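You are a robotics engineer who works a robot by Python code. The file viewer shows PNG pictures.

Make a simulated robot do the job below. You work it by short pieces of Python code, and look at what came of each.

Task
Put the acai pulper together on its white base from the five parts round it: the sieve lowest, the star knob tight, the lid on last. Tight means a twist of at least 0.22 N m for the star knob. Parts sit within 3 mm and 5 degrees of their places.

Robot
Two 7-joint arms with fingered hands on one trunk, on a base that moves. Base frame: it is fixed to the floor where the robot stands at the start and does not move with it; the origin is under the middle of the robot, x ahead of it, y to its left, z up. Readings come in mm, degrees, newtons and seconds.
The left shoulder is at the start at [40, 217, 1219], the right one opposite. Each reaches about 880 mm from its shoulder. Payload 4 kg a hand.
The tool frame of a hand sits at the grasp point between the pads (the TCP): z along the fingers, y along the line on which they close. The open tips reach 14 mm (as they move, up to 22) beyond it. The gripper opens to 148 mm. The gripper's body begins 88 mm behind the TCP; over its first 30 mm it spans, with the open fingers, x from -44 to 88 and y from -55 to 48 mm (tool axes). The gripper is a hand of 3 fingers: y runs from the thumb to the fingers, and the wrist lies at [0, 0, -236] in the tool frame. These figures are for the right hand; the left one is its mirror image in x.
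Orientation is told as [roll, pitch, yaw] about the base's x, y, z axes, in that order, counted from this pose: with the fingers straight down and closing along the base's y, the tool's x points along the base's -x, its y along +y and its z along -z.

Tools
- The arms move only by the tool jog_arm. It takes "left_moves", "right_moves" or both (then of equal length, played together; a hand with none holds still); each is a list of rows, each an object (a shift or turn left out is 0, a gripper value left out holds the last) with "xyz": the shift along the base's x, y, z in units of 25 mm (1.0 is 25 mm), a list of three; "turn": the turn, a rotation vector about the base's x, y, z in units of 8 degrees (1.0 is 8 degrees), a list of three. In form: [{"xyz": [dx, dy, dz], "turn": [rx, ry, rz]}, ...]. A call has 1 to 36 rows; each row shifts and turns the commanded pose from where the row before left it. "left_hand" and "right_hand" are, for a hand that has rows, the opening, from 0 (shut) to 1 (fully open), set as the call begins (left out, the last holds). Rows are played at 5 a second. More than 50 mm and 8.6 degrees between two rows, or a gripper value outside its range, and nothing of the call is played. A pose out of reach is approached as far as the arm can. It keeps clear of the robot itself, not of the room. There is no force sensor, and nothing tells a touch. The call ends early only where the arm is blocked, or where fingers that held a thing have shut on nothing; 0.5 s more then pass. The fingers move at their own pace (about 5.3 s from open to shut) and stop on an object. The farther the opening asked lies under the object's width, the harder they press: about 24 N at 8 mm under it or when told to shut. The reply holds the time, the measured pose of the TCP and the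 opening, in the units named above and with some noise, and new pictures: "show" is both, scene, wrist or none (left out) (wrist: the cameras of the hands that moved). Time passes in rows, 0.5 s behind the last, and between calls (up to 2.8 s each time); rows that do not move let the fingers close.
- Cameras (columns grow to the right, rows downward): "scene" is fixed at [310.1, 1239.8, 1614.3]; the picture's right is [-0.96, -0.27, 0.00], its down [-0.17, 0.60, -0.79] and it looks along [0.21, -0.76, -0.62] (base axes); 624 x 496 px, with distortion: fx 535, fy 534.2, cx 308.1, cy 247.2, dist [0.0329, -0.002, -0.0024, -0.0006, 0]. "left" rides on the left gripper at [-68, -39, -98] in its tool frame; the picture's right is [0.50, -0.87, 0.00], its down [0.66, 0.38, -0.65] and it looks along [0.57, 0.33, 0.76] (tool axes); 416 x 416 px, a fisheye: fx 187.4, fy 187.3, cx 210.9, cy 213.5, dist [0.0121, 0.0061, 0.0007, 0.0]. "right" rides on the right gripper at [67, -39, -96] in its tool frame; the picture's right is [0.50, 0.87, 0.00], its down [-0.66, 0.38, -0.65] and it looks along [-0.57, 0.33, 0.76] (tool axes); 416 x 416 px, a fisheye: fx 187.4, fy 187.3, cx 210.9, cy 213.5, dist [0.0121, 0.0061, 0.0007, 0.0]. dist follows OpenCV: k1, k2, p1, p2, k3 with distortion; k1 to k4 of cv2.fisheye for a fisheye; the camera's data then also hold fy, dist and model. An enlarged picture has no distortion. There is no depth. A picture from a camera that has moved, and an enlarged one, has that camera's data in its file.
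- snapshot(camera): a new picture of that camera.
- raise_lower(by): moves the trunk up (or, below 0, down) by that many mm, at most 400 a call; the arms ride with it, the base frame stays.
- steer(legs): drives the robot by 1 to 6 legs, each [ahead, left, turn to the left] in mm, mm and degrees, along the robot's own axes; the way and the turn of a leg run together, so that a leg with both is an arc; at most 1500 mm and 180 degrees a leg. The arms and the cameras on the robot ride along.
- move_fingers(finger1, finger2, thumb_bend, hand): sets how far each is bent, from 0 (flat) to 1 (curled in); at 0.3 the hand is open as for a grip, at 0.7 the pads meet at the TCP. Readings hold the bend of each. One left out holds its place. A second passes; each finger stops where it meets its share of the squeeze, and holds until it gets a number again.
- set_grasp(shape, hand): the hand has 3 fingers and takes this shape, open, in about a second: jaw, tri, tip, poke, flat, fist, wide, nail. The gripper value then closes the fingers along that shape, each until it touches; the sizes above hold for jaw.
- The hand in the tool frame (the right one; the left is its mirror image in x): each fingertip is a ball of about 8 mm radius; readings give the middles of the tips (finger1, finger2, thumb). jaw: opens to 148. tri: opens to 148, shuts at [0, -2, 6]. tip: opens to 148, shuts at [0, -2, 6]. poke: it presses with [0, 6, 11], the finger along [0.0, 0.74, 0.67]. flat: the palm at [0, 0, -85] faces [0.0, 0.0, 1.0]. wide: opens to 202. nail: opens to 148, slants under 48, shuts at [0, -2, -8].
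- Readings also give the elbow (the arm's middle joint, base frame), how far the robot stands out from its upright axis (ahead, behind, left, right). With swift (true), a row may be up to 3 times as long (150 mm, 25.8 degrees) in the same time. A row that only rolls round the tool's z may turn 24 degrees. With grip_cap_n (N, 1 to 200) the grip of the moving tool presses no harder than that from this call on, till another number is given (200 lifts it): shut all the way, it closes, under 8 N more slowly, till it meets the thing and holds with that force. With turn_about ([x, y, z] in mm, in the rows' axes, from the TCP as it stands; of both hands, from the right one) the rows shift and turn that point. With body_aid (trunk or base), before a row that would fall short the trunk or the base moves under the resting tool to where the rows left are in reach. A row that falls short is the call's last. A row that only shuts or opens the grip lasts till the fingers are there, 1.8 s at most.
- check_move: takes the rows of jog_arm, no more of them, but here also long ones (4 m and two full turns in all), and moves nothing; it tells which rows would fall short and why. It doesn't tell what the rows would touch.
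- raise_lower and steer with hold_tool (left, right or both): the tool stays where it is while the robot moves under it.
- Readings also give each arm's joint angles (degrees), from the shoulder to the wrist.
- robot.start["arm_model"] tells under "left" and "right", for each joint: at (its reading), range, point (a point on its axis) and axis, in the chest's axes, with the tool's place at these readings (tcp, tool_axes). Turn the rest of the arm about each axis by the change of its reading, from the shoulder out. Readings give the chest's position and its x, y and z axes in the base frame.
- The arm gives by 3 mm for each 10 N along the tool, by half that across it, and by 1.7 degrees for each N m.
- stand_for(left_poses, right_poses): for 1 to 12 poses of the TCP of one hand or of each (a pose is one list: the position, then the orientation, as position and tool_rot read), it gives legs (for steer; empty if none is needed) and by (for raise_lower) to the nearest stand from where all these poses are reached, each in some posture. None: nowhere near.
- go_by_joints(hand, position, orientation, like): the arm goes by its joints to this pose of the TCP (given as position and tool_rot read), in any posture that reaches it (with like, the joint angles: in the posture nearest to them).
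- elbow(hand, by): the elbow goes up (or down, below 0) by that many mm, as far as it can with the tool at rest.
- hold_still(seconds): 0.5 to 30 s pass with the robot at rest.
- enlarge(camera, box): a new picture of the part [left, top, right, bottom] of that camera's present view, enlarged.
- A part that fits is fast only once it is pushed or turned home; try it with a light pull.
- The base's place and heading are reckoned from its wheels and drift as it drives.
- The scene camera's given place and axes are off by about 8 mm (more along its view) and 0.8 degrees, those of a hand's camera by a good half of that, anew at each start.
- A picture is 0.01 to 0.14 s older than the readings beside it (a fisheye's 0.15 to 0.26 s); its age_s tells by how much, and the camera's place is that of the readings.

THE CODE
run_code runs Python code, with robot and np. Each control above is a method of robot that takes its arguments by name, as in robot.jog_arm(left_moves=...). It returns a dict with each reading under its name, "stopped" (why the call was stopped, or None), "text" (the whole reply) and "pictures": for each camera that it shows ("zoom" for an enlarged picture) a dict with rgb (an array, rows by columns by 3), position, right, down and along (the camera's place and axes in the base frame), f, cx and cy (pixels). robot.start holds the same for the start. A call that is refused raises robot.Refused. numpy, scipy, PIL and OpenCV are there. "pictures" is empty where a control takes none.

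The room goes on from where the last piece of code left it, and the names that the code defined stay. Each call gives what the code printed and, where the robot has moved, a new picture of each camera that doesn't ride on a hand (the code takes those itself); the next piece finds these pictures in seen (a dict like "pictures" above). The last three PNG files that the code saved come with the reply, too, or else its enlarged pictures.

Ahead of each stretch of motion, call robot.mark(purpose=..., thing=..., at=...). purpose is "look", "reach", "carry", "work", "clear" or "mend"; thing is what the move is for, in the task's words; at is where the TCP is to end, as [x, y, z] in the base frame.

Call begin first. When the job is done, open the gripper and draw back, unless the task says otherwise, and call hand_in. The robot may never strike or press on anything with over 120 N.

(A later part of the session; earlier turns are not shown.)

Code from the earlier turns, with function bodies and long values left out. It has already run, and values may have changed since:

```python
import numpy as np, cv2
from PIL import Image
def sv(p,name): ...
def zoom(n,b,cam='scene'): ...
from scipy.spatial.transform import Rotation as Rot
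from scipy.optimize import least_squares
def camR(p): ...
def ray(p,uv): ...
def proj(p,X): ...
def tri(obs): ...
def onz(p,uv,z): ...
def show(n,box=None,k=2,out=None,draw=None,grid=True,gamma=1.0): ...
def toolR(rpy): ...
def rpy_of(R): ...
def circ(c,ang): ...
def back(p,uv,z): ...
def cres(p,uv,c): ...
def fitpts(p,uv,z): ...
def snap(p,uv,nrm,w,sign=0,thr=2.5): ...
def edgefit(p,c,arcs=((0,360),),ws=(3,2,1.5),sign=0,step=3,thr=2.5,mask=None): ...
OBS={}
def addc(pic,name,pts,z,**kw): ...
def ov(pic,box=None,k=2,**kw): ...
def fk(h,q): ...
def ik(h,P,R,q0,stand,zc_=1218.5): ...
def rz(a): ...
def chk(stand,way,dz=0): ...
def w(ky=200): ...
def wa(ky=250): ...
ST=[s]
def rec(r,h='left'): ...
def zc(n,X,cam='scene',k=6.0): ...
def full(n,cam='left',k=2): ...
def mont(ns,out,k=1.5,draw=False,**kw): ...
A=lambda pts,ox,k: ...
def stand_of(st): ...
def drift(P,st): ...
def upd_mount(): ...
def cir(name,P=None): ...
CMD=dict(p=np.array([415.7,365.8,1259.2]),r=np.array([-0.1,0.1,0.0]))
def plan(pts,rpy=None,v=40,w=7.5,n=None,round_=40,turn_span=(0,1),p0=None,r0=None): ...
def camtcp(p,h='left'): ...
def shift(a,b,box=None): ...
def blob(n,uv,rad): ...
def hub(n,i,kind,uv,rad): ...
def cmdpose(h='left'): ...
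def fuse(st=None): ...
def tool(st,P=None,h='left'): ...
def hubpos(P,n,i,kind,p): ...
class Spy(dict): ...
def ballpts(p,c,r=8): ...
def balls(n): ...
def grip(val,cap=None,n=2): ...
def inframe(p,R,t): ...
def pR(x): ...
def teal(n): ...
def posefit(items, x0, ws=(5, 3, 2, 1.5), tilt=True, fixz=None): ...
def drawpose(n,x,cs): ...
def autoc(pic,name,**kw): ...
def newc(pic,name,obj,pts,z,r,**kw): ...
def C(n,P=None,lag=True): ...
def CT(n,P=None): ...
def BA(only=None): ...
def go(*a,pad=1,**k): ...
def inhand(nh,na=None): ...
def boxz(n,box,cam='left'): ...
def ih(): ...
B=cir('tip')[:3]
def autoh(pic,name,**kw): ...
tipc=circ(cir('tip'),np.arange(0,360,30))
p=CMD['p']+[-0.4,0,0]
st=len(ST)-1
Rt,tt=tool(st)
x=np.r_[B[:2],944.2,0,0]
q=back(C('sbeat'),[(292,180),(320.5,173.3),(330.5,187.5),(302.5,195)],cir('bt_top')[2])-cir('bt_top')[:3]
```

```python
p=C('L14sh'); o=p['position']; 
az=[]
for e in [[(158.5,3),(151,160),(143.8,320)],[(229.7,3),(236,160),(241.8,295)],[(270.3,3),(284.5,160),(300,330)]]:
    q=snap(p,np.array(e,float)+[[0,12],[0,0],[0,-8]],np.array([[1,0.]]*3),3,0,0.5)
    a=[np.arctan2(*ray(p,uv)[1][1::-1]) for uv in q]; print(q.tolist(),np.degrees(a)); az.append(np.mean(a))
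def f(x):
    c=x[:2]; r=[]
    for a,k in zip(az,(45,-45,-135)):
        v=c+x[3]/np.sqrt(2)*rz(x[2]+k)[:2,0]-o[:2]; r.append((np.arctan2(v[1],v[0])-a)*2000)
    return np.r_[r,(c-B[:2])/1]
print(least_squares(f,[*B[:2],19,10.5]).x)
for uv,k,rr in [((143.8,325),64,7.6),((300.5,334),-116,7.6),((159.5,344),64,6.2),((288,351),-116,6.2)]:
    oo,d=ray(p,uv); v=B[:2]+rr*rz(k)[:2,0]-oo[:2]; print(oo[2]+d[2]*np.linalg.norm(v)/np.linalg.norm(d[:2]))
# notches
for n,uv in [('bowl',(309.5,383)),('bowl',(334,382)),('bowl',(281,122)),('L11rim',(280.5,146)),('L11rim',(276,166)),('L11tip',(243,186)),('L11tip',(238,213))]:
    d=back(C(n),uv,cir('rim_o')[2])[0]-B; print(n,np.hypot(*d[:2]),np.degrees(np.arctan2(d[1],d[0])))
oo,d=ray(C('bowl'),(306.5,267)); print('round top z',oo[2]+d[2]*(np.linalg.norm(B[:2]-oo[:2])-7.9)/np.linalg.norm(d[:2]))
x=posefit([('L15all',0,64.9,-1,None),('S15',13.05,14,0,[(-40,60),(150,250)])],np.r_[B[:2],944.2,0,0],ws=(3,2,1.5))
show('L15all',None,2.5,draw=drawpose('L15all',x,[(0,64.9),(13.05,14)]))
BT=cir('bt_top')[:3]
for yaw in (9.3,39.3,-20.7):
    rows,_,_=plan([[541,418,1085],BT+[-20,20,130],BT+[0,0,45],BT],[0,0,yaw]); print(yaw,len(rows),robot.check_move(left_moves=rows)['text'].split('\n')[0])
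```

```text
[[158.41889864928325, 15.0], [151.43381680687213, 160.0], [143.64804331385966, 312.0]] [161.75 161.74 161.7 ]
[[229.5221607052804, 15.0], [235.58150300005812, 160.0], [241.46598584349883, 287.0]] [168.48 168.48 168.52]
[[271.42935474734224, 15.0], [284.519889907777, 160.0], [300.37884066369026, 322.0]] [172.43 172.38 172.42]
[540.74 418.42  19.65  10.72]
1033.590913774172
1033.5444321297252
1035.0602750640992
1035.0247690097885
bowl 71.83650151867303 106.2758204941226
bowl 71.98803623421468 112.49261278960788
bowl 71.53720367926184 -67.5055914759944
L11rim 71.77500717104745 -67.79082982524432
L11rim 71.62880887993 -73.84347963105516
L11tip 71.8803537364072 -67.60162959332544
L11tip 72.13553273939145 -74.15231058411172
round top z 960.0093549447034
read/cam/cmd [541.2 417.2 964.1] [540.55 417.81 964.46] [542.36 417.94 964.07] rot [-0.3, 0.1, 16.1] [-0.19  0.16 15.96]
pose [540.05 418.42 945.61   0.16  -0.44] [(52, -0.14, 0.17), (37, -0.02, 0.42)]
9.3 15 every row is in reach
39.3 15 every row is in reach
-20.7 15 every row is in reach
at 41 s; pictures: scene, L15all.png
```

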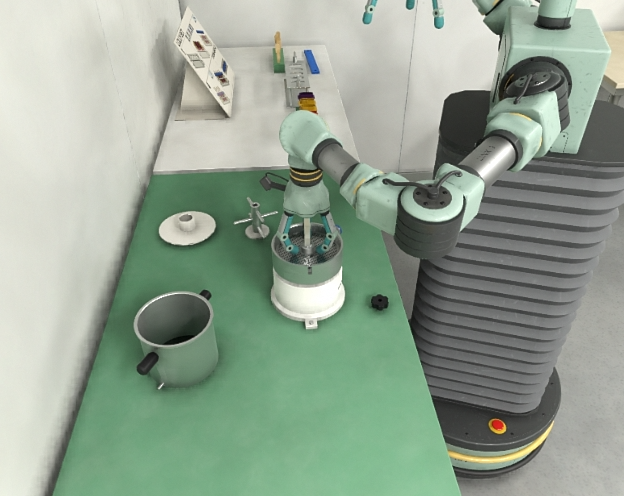

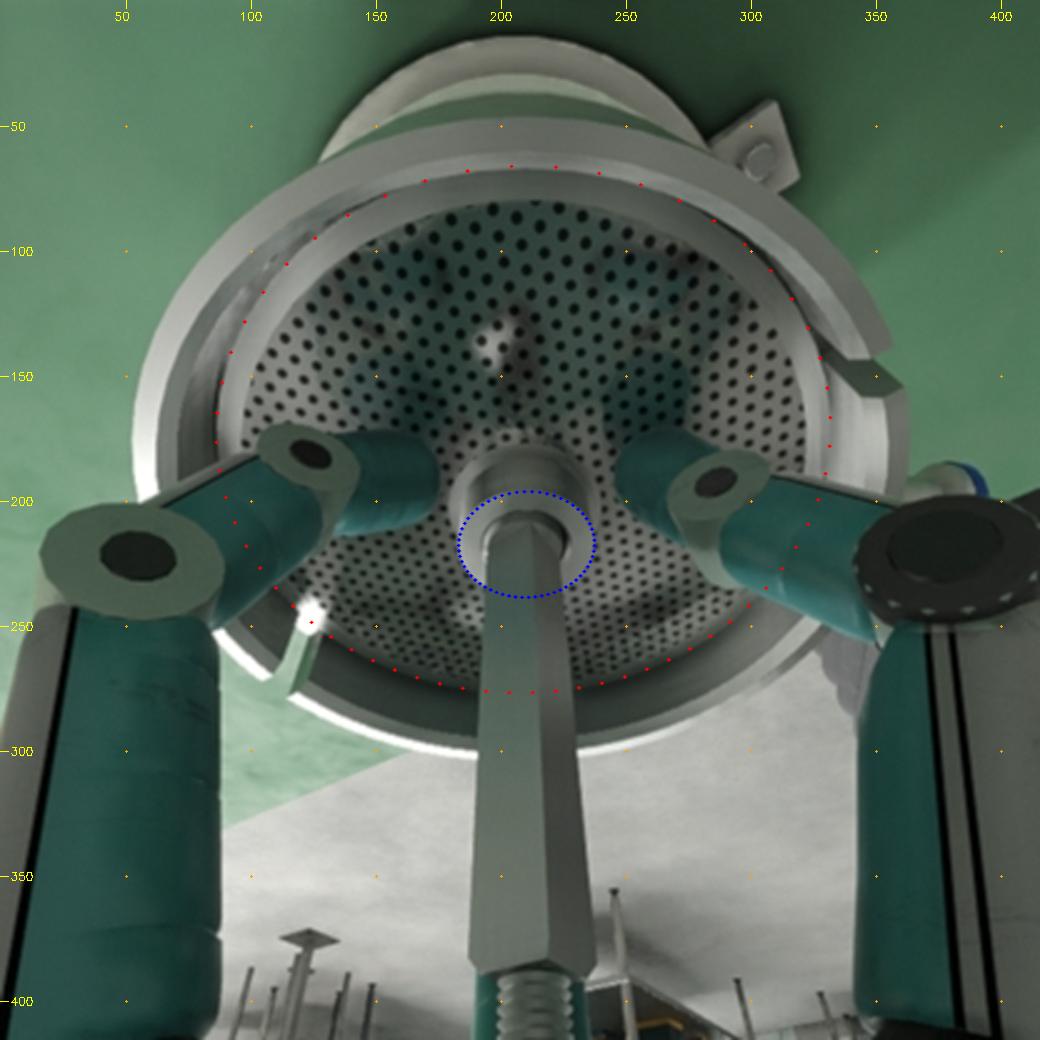

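```python
CMD['p']=cmdpose(); p=CMD['p']
robot.mark(purpose='reach',thing='beater',at=[724,229,884])
r=go([[p[0],p[1],1095],[600,358,1075],BT+[0,0,85],BT+[0,0,30]],[0,0.1,9.3],hand=0.39,v=28,round_=24,pad=1)
st=len(ST)-1; Rt,tt=tool(st)
zc('L16b',BT-[0,0,25],'left',2.6); zc('L16t',BT,'left',8); zc('S16',BT-[0,0,10]); zc('R16',BT,'right',8); zc('S16b',B-[0,0,75])
top=circ(cir('bt_top'),np.arange(0,360,15))
Image.fromarray(np.hstack([show(n,None,2,draw=[proj(C(n),top)],out='a') for n in('L16b','L16t')])).save('a.png'); show('S16',draw=[proj(C('S16'),top)]); show('S16b')
```

```text
st 16 t 45.5 stopped None pos [721.0, 228.3, 931.7] rot [0.2, 0.1, 9.1] open 58.1 
  q [78.0, 26.8, -75.2, 69.4, -142.6, 116.4, -79.2] tips [[-31.2, 18.8, 5.3], [31.4, 17.7, 4.7], [0.1, -37.1, 6.2]] chest [120.3, 29.9, 1218.2]
  rows 21 err [-2.93 -0.79 -0.51] [ 0.2  0.  -0.2]
read/cam/cmd [721.  228.3 931.7] [721.63 227.04 931.04] [723.62 228.65 932.61] rot [0.2, 0.1, 9.1] [0.27 0.04 9.03]
at 46 s; pictures: scene, a.png, S16.png, S16b.png
```

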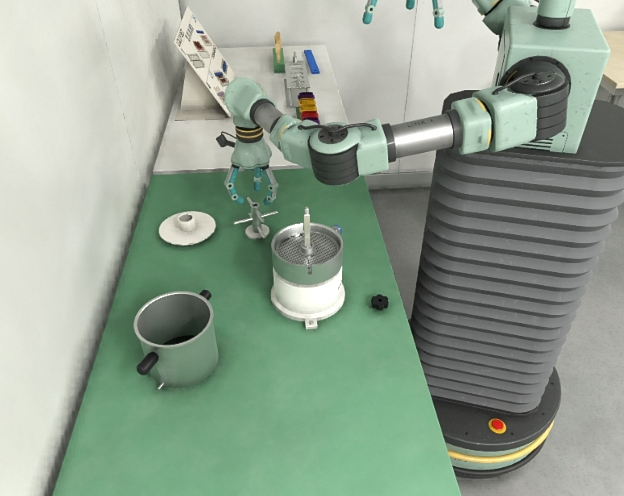

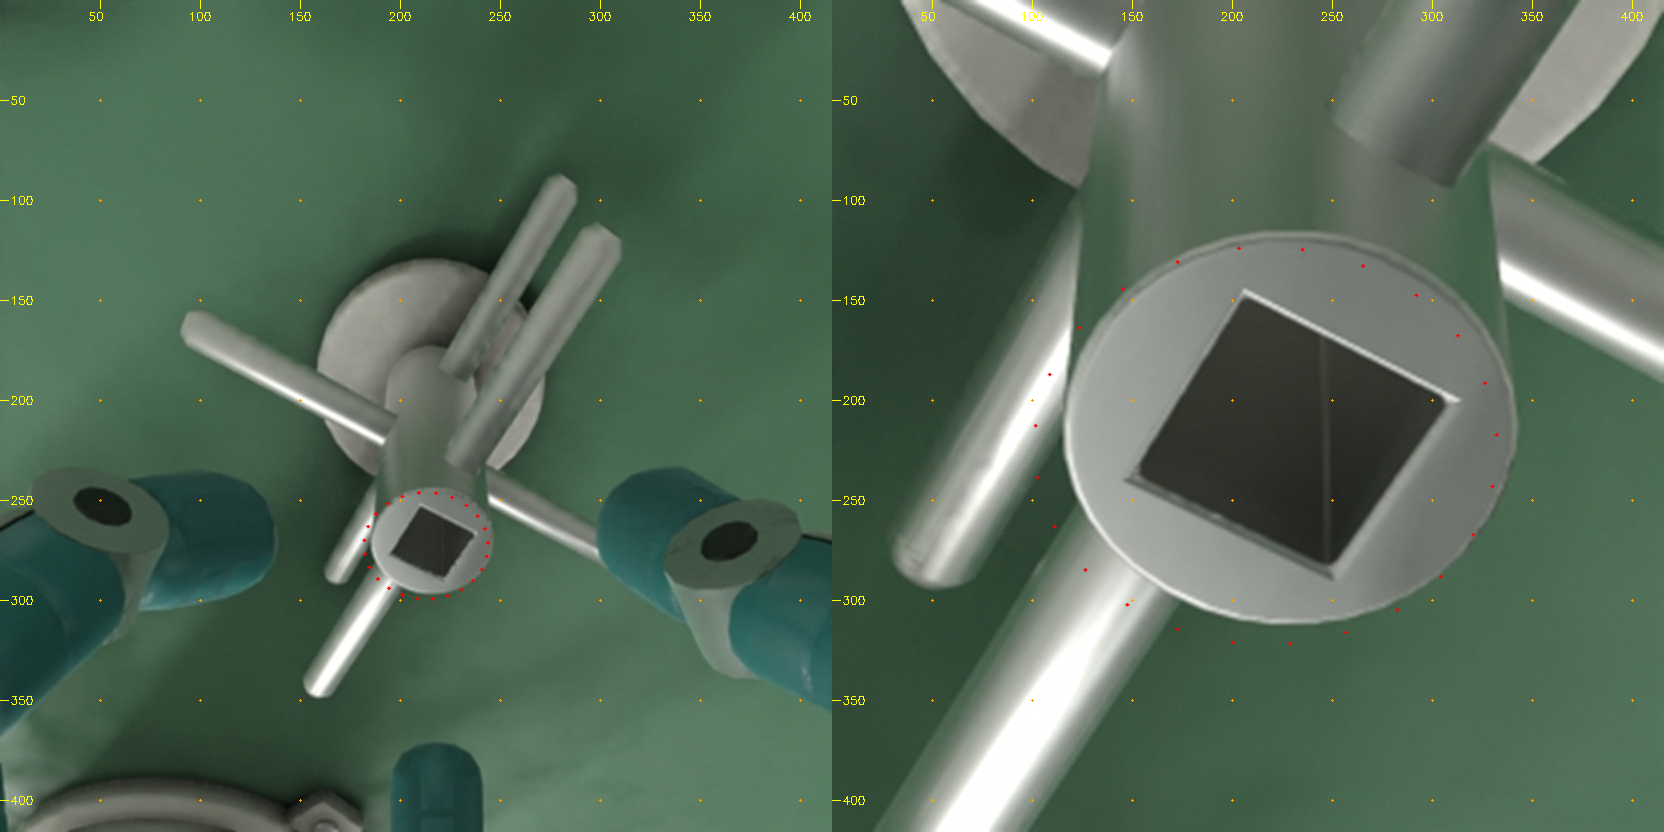

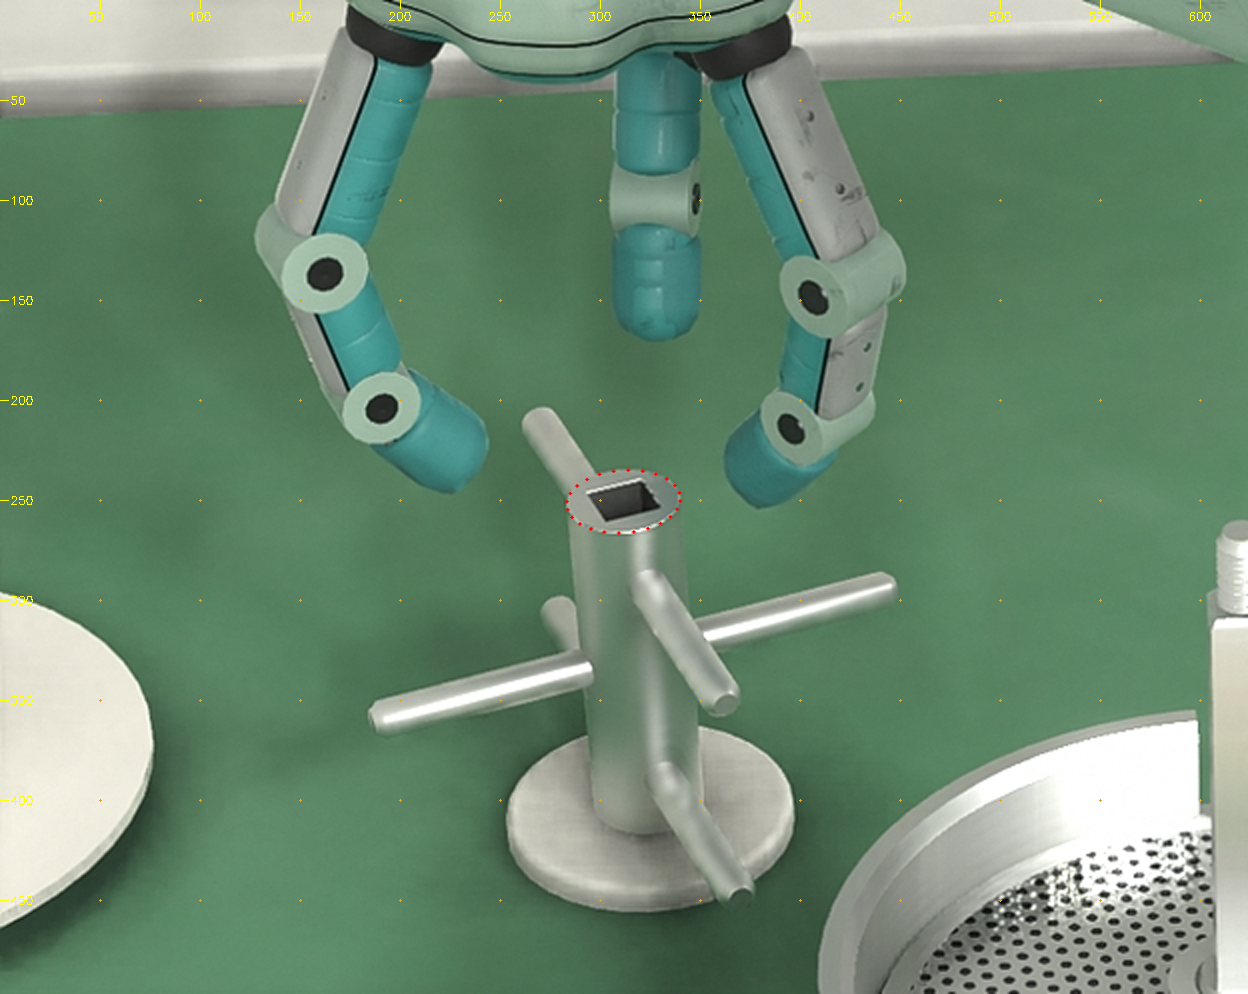

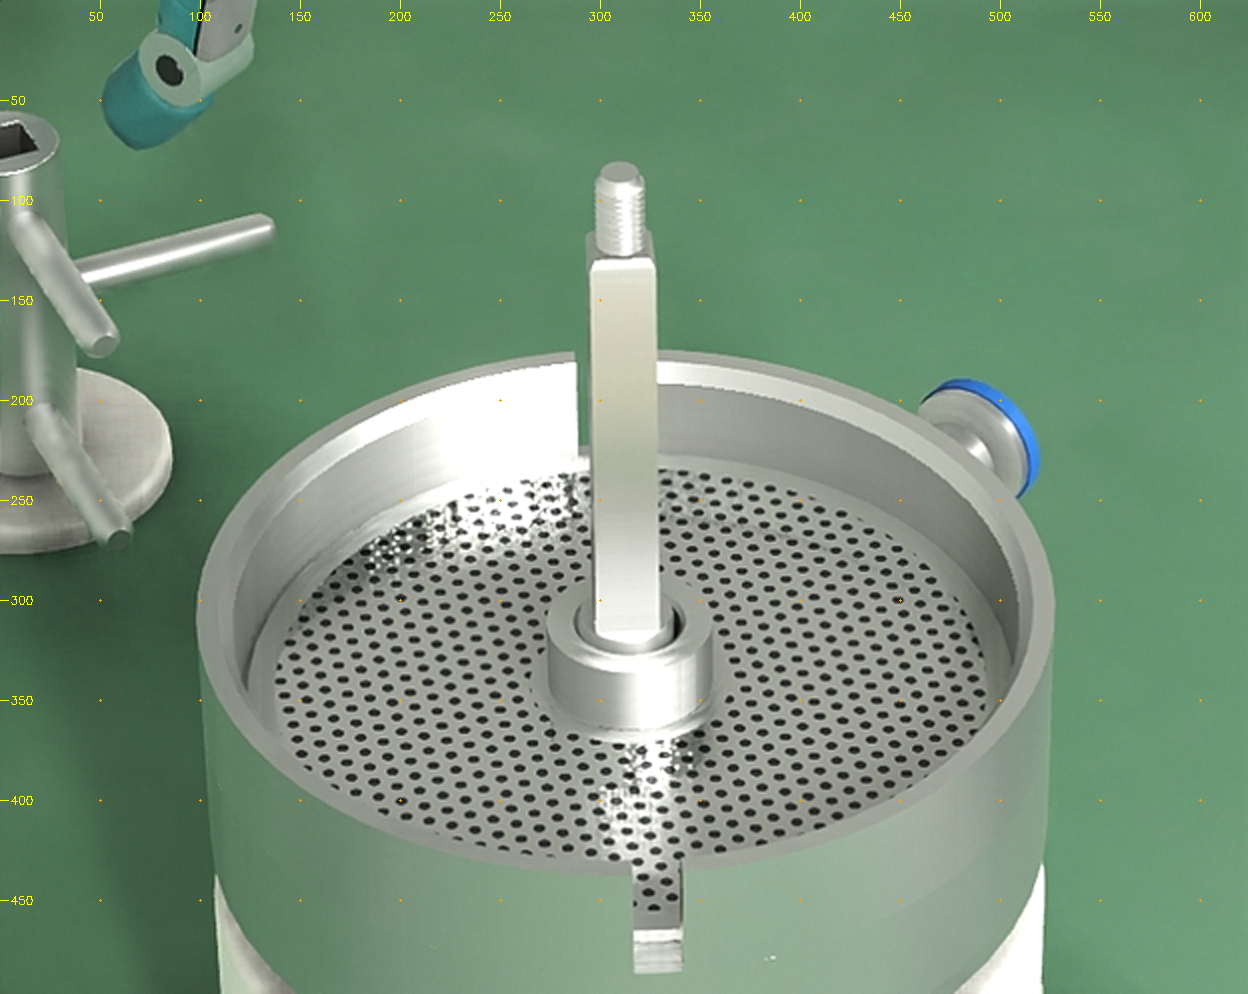

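```python
newc('L16t','bt_top','beat',A([(1063,425),(1518,428),(1290,231),(1295,625)],832,2),902,11.4,step=5)
newc('L16b','bt_st','beat',A([(317,370),(430,258),(545,380),(360,463),(345,292)],0,2),820.7,30,step=4,arcs=((-30,25),(55,95)),sign=-1); del OBS[('L16b','bt_st')]
hub('S16',0,'d',(191,204),14);hub('S16',1,'d',(396,214),14);hub('S16',0,'p',(162,137),16);hub('S16',1,'p',(407,149),15);hub('L16b',0,'d',(51,253),20)
SD=BA(only=['base','beat','bt_',', 16']); Rt,tt=tool(16); BT=cir('bt_top')[:3]; print(tt,rpy_of(Rt),BT-tt)
q=back(C('L16t'),A([(1243,290),(1461,400),(1335,580),(1123,480)],832,2),BT[2])-BT; print(q,np.hypot(q[:,0],q[:,1]),np.degrees(np.arctan2(q[:,1],q[:,0])))
q=back(C('L16t'),A([(1244,296),(1448,402),(1328,567),(1139,472)],832,2),BT[2]-0.5)-BT; print(q,np.hypot(q[:,0],q[:,1])*2**.5)
# rod model overlay
RODS=[(-13.6,90),(-37.3,0),(-61.2,90)]
def beatR(x): return Rot.from_rotvec(np.radians([x[3],x[4],0])).as_matrix()@rz(x[5])
def cyl_sil(p,a,b,r,n=12):
    out=[]
    for t in np.linspace(0,1,n):
        c=a+(b-a)*t; ax=(b-a)/np.linalg.norm(b-a); v=p['position']-c; v-=ax*(v@ax); D=np.linalg.norm(v); v/=D; w=np.cross(ax,v); k=r/D
        out.append([c+r*(k*v+sg*np.sqrt(1-k*k)*w) for sg in(1,-1)])
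    return np.array(out)
def beat_cyls(x,rr=3.5):
    R=beatR(x); t=np.array(x[:3]); L=[(t+R@[0,0,-3],t+R@[0,0,-72],11.45)]
    for z,a in RODS:
        for sg in(1,-1):
            e=sg*rz(a)[:,0]; L.append((t+R@(e*20+[0,0,z]),t+R@(e*53+[0,0,z]),rr))
    return L
def draw_cyls(n,L): p=C(n); return [proj(p,np.concatenate([cyl_sil(p,*c).reshape(-1,3) for c in L]))]
xb=np.r_[BT,0,0,39.2]
show('L16b',[70,70,350,370],3.5,draw=draw_cyls('L16b',beat_cyls(xb))+drawpose('L16b',xb,[(-75.5,11.45)]))
show('S16',[170,190,460,470],3.5,draw=draw_cyls('S16',beat_cyls(xb))+drawpose('S16',xb,[(-75.5,11.45)]))
```

```text
L16t bt_top [724.38 227.61 902.    11.2 ] (72, 61, 0.37)
L16b bt_st [722.57 228.04 820.7   30.7 ] (24, 18, 0.25)
S16 0 d [190.52 203.96] [-0.48 -0.04]
S16 1 d [394.98 214.13] [-1.02  0.13]
S16 0 p [162.12 136.81] [ 0.12 -0.19]
S16 1 p [406.03 148.57] [-0.97 -0.43]
L16b 0 d [ 51.17 252.88] [ 0.17 -0.12]
big: [(('Rd2', 'dr_o'), 12)]
('c', 'bt_st') [819.69  29.9 ] +- [0.97 0.22]
('c', 'bt_top') [901.32  11.33] +- [0.91 0.05]
('cam', 'left') [-0.15  1.56  3.93  0.54  0.12  0.19] +- [0.27 0.28 0.83 0.06 0.05 0.08]
('cam', 'right') [10.45 -1.8  -8.92 -0.22  0.24  0.39] +- [0.89 1.1  1.18 0.08 0.07 0.1 ]
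('cam', 'scene') [-1.06 -5.07  5.89  0.14 -0.53 -0.28] +- [0.87 0.88 1.16 0.05 0.03 0.06]
('hub', 'd', 16) [ 51.52 -10.66] +- [0.3  0.98]
('hub', 'p', 16) [ 59.94 -43.79] +- [0.42 1.04]
('o', 'base') [540.5 417.8] +- [0.29 0.35]
('o', 'beat') [723.89 228.  ] +- [0.51 0.51]
('st', 'left', 16) [ 0.33  0.37  0.55 -0.01  0.01 -0.02] +- [0.45 0.45 0.4  0.08 0.07 0.08]
[721.71 227.92 931.86] [0.23 0.08 9.05] [  2.18   0.08 -30.53]
[[ 8.43 -0.85  0.  ]
 [-1.12 -8.66  0.  ]
 [-8.91  0.92  0.  ]
 [ 0.68  8.76  0.  ]] [8.48 8.73 8.96 8.79] [ -5.76 -97.39 174.12  85.58]
[[ 7.86 -0.67 -0.5 ]
 [-1.29 -7.94 -0.5 ]
 [-8.34  1.08 -0.5 ]
 [ 0.53  7.96 -0.5 ]] [11.16 11.38 11.9  11.29]
at 46 s; pictures: L16b.png, S16.png
```

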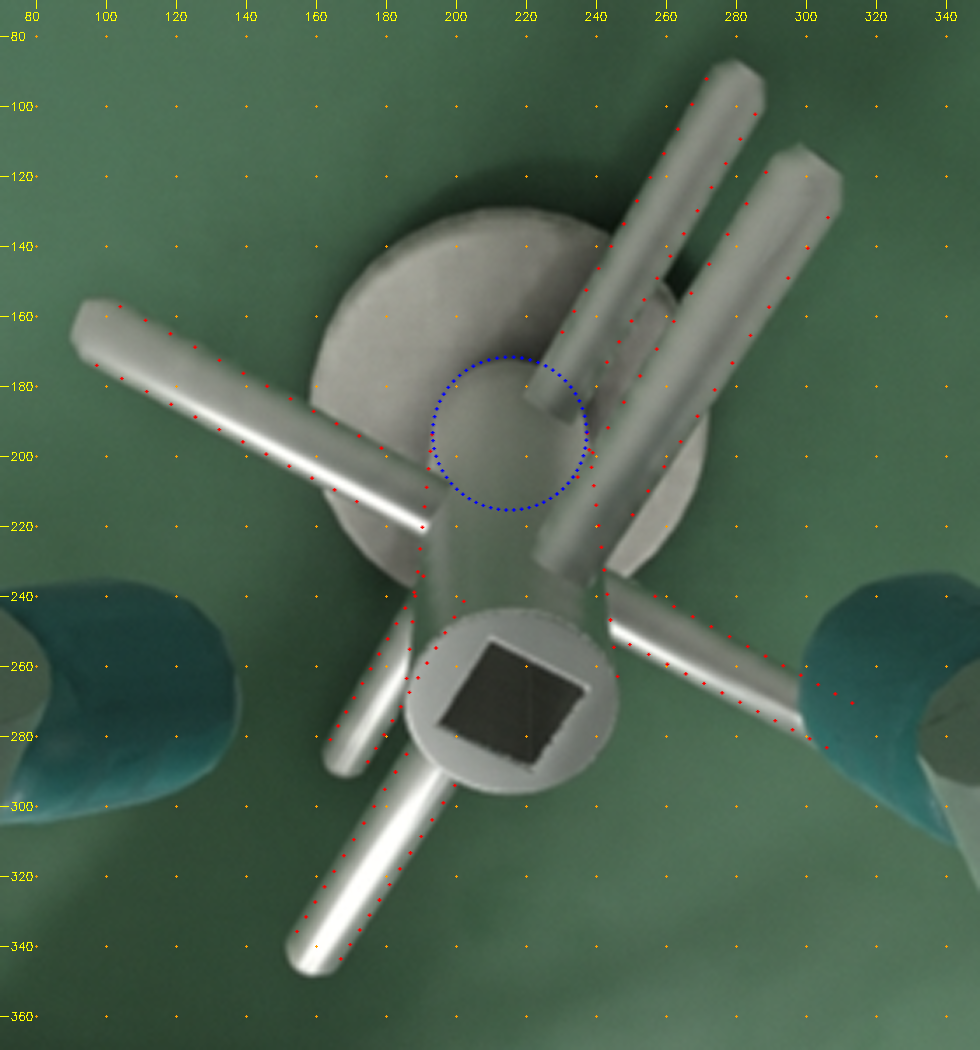

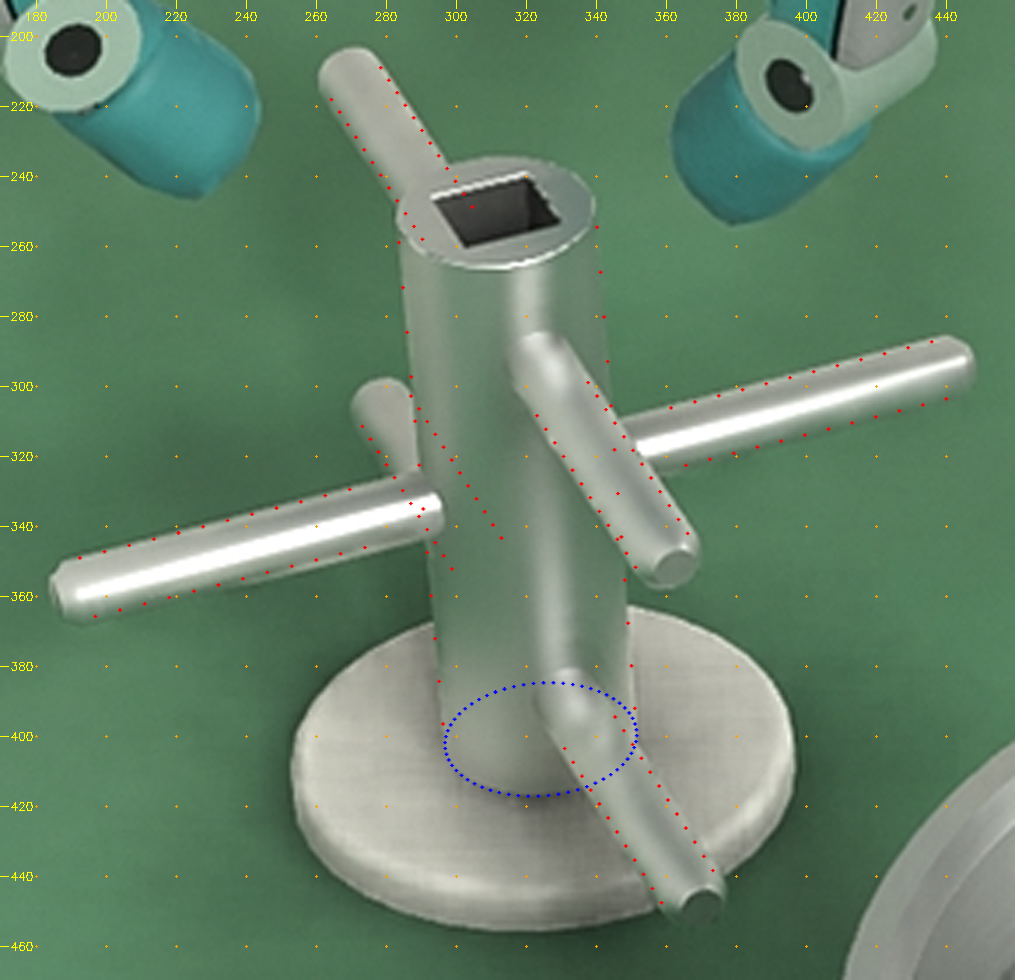

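```python
def cylfit(pics,x0,model,ws=(4,2.5,1.5),circles=(),Rf=None):
    x=np.array(x0,float); cams={n:C(n) for n in pics}; mk={n:teal(n) for n in pics}; Rf=Rf or beatR
    def lines(p,x):
        out=[]
        for c in model(x):
            S_=cyl_sil(p,*c,n=2)
            for k in(0,1): out.append(proj(p,S_[:,k]))
        return out
    for w in ws:
        E={};EC=[]
        for n in pics:
            E[n]=[]
            for a,b in lines(cams[n],x):
                uv=a+(b-a)*np.linspace(0,1,12)[:,None]; t=(b-a)/np.linalg.norm(b-a); uv=uv[[mk[n](q) for q in uv]]
                E[n].append(snap(cams[n],uv,np.tile([t[1],-t[0]],(len(uv),1)),w,0,2).reshape(-1,2))
        for n,z,r,sg,arcs in circles:
            p=inframe(cams[n],Rf(x),x[:3]); c=np.array([0,0,z,r]); ang=np.concatenate([np.arange(a,b,6) for a,b in (arcs or [(0,360)])])-x[5]
            uv=proj(p,circ(c,ang)); tg=proj(p,circ(c,ang+0.1))-uv; tg/=np.linalg.norm(tg,axis=1)[:,None]
            nn=np.c_[tg[:,1],-tg[:,0]]; nn*=np.sign(((uv-proj(p,c[:3]))*nn).sum(1))[:,None]
            m=np.array([mk[n](q) for q in uv]); EC.append(snap(p,uv[m],nn[m],w,sg).reshape(-1,2))
        def f(x):
            rr=[]
            for n in pics:
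                for (a,b),e in zip(lines(cams[n],x),E[n]):
                    t=(b-a)/np.linalg.norm(b-a); rr.append((e-a)@[t[1],-t[0]])
            for it,e in zip(circles,EC):
                if len(e): rr.append(cres(inframe(cams[it[0]],Rf(x),x[:3]),e,np.array([0,0,it[1],it[2]])))
            return np.concatenate(rr)
        o=least_squares(f,x,loss='cauchy',f_scale=0.3*w); x=o.x
    print('pose',x,len(o.fun),round(float(np.median(np.abs(o.fun))),2)); return x
xb=cylfit(['L16b','S16'],xb,beat_cyls,circles=[('L16b',0,11.33,0,None),('S16',0,11.33,0,None)])
p=CMD['p']+[2.1,0.1,0]
go([p-[0,0,10],p-[0,0,48.7]],[-0.2,0.05,9.5],v=10,round_=8,pad=0)
grip(0,20,n=4)
st=len(ST)-1; Rt,tt=tool(st)
zc('L18b',BT-[0,0,35],'left',2.3); zc('S18',BT-[0,0,30]); zc('R18',BT-[0,0,30],'right',8)
xb2=cylfit(['L18b','S18'],xb,beat_cyls,circles=[('L18b',0,11.33,0,None),('S18',0,11.33,0,None)]); print(Rt.T@(xb2[:3]-tt))
show('L18b',None,2.5,draw=draw_cyls('L18b',beat_cyls(xb2)));show('S18',[150,100,470,420],3)
```

```text
pose [724.   228.06 901.59  -0.3    0.06  38.77] 339 0.4
st 17 t 47.4 stopped None pos [724.5, 228.6, 884.4] rot [-0.3, 0.1, 9.6] open 58.1 
  q [73.3, 25.6, -74.6, 66.0, -142.6, 110.4, -78.0] tips [[-31.2, 18.8, 5.3], [31.4, 17.7, 4.7], [0.1, -37.1, 6.2]] chest [120.4, 29.9, 1218.2]
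  rows 8 err [-1.53 -0.59  0.89] [-0.1   0.05  0.1 ]
st 18 t 51.3 stopped None pos [726.0, 228.0, 883.8] rot [-0.4, 0.0, 9.5] open 15.8 
  q [73.2, 25.6, -74.5, 66.0, -142.6, 110.3, -78.0] tips [[-14.0, 9.0, 5.6], [16.2, 9.1, 4.4], [-0.5, -12.9, 5.9]] chest [120.7, 29.8, 1218.2]
read/cam/cmd [726.  228.  883.8] [725.59 227.32 884.47] [725.8  228.63 883.77] rot [-0.4, 0.0, 9.5] [-0.32  0.15  9.48]
pose [723.88 231.1  902.39  -3.12  -0.66  39.14] 139 0.38
[  1.39   3.2  -18.4 ]
at 51 s; pictures: scene, L18b.png, S18.png
```

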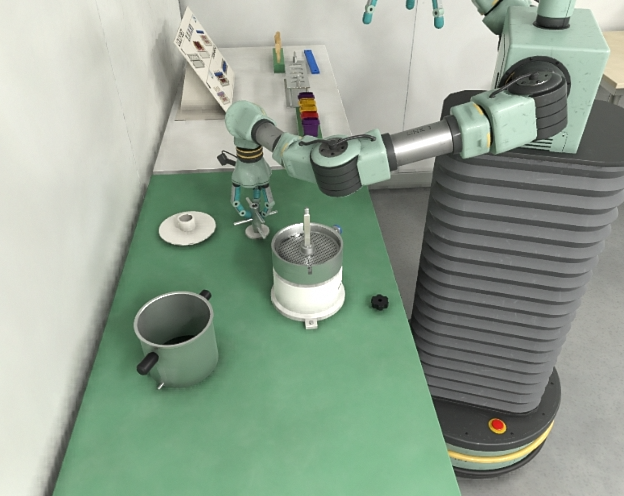

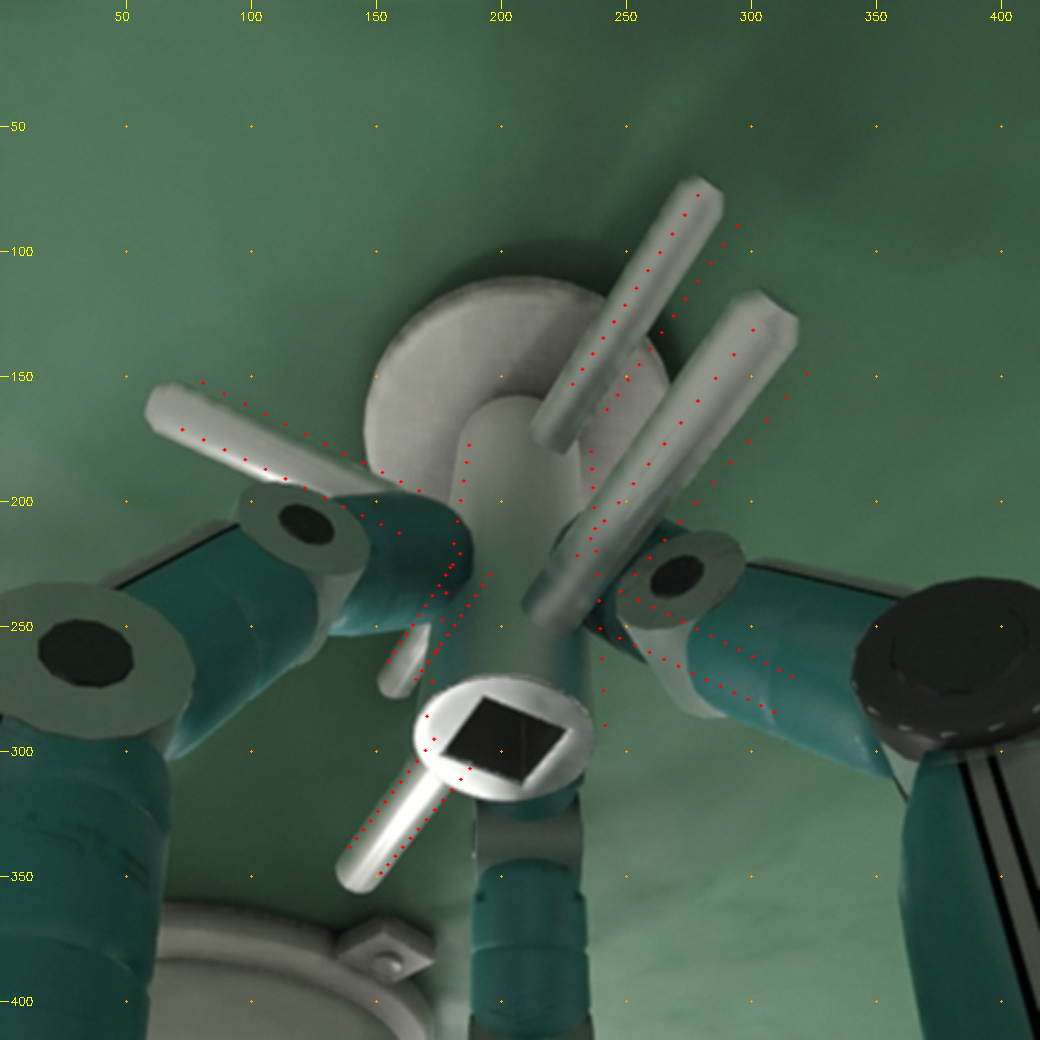

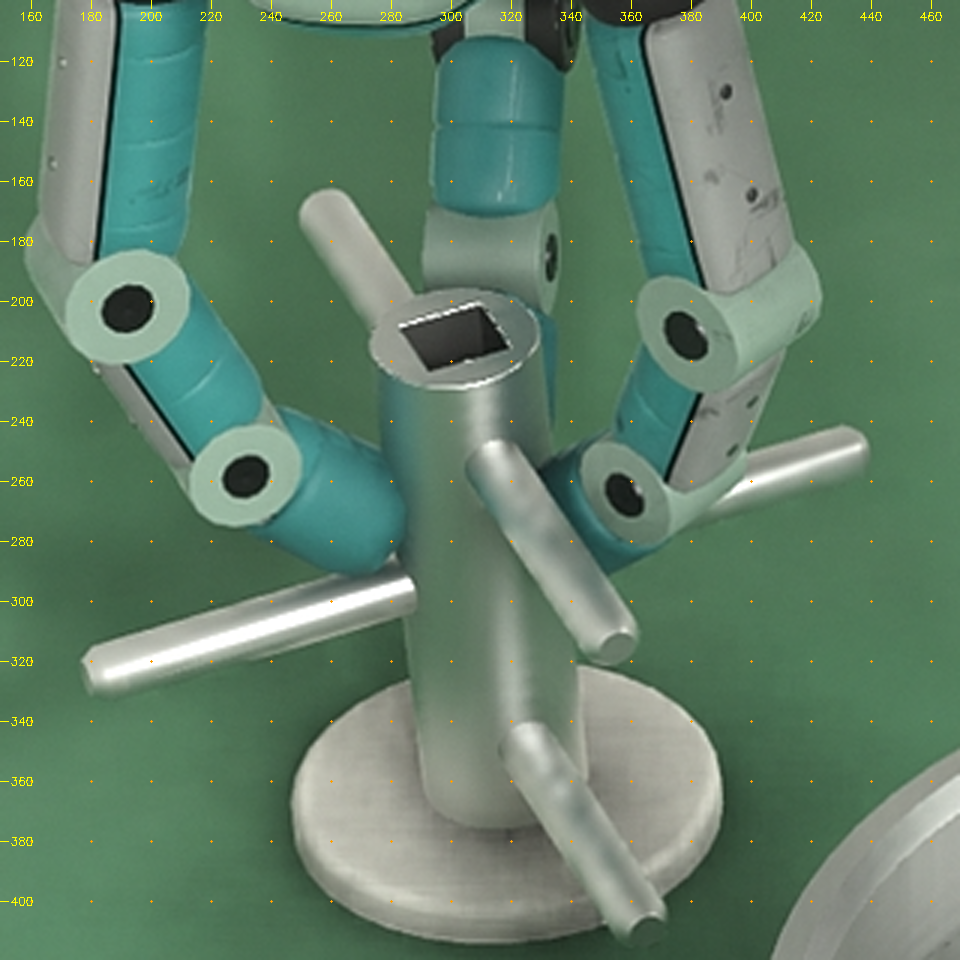

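```python
def ptfit(obs,x0,Rf=None):
    Rf=Rf or beatR
    cams={n:C(n) for n,_,_ in obs}
    f=lambda x:np.concatenate([proj(cams[n],x[:3]+Rf(x)@np.array(X,float))[0]-uv for n,X,uv in obs])
    o=least_squares(f,x0); print('ptfit',o.x,o.fun.round(1)); return o.x
h=8.7/2**.5
xb2=ptfit([('L18b',(h,-h,0),(194.5,277.5)),('L18b',(-h,-h,0),(228,292)),('L18b',(-h,h,0),(209,315)),('L18b',(h,h,0),(175,302)),('S18',(0,0,0),(301,212)),('S18',(0,57.2,-13.7),(355,315.5)),('S18',(0,57.2,-61.3),(365,410)),('S18',(56,0,-37.5),(180,324)),('S18',(-56,0,-37.5),(436,249)),('L18b',(0,-56,-61.3),(282,77)),('L18b',(0,-56,-13.7),(308,125)),('L18b',(56,0,-37.5),(63,161))],xb2)
xb2=cylfit(['L18b','S18'],xb2,beat_cyls,circles=[('L18b',0,11.33,0,None),('S18',0,11.33,0,None)],ws=(3,2,1.5)); print(Rt.T@(xb2[:3]-tt))
for n in('S16','S18'): print(edgefit(C(n),cir('bt_st'),arcs=((30,200),),ws=(8,4,2,1.5))[::2])
print(ST[-1]['left_bend'])
show('L18b',[40,50,360,380],3,draw=draw_cyls('L18b',beat_cyls(xb2)));show('S18',[150,100,470,420],3,draw=draw_cyls('S18',beat_cyls(xb2))+[proj(C('S18'),circ(cir('bt_st'),np.arange(0,360,10)))]); show('R18')
```

```text
ptfit [724.54 232.12 902.14  -1.88   0.71  40.35] [-1.2  0.3  0.6  0.2  0.3 -0.2  0.6 -0.  -0.8  0.3 -0.2  0.  -0.3 -0.4 -0.3  0.9 -1.5  0.7  0.3  0.2  0.8  0.1  0.7  1.2]
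pose [724.41 232.16 902.03  -2.46  -0.08  40.48] 231 0.43
[  0.69   4.17 -18.04]
(array([723.88, 227.91, 819.69,  29.95]), (57, 53, 0.12))
(array([723.87, 228.12, 819.69,  29.91]), (57, 52, 0.17))
[0.65, 0.65, 0.67]
at 51 s; pictures: L18b.png, S18.png, R18.png
```

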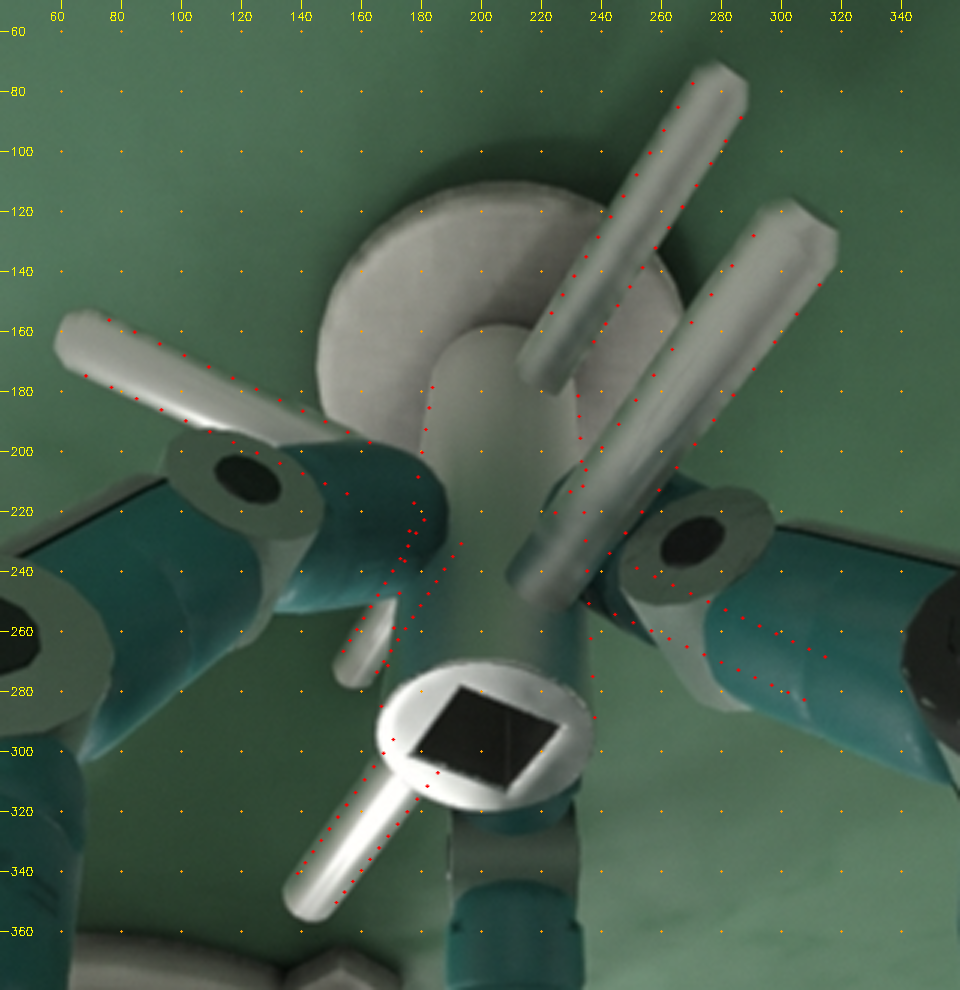

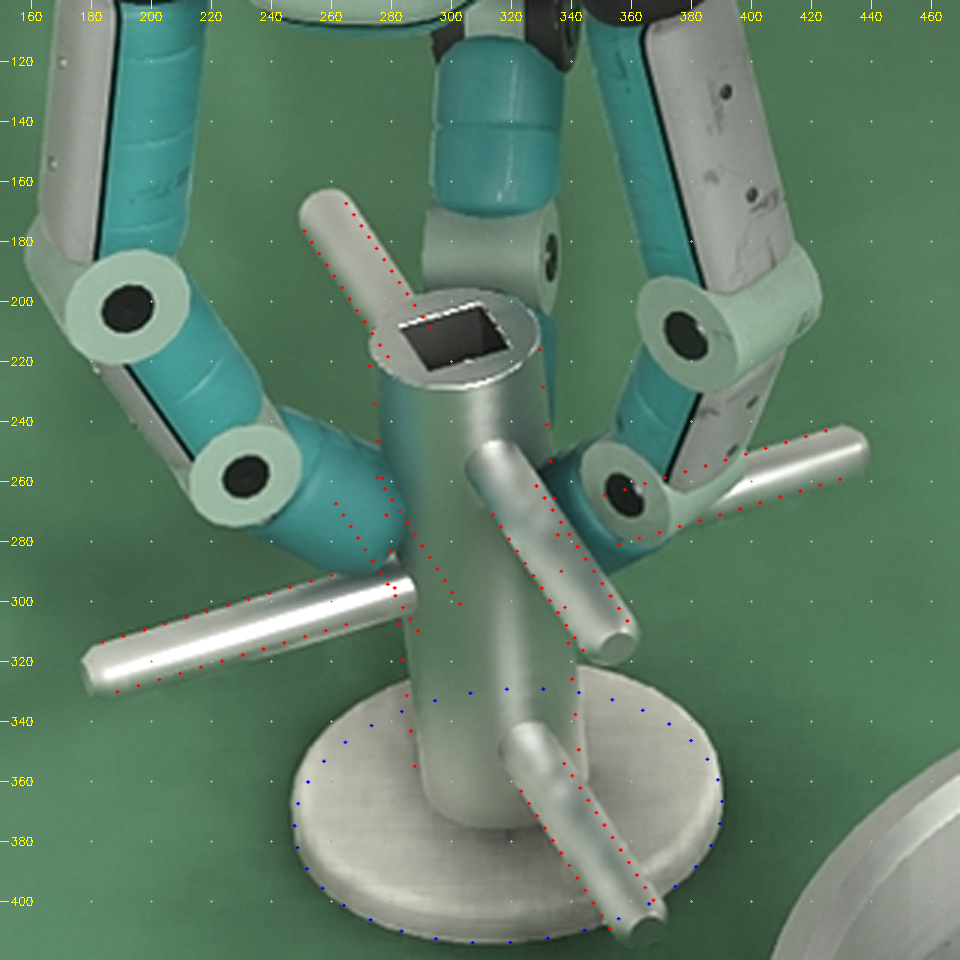

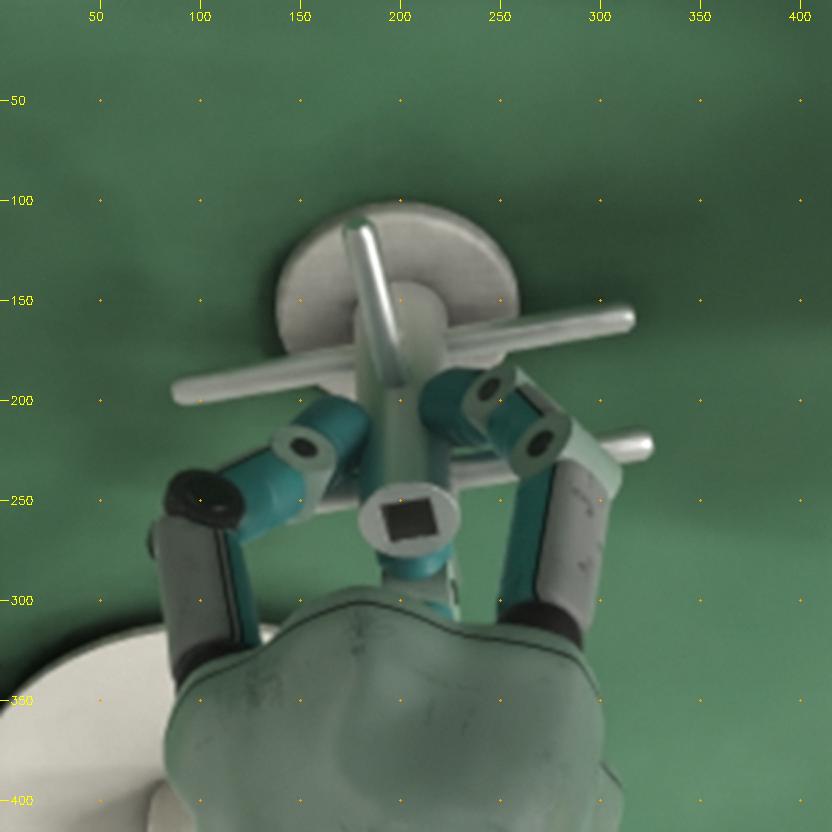

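```python
robot.mark(purpose='carry',thing='beater',at=[540.5,415,1017])
p=CMD['p']
r=go([p+[0,-1,25]],v=5,pad=1)
st=len(ST)-1; Rt,tt=tool(st)
zc('L19b',tt-[0,0,17],'left',2.3); zc('S19',BT-[0,0,20]); zc('R19',BT-[0,0,20],'right',8)
show('S19',[130,60,490,440],2.5);mont(['L19b','R19'],'a')
```

```text
st 19 t 53.5 stopped None pos [725.9, 226.6, 908.5] rot [-0.4, 0.1, 9.5] open 15.8 
  q [76.0, 26.3, -75.4, 67.6, -141.7, 112.8, -78.1] tips [[-14.0, 9.0, 5.6], [16.2, 9.1, 4.4], [-0.5, -12.9, 5.9]] chest [120.7, 30.0, 1218.2]
  rows 10 err [-0.13 -1.59 -0.01] [-0.2   0.05  0.  ]
read/cam/cmd [725.9 226.6 908.5] [725.77 226.72 909.63] [725.81 227.63 908.69] rot [-0.4, 0.1, 9.5] [-0.33  0.13  9.4 ]
at 53 s; pictures: scene, S19.png, a.png
```

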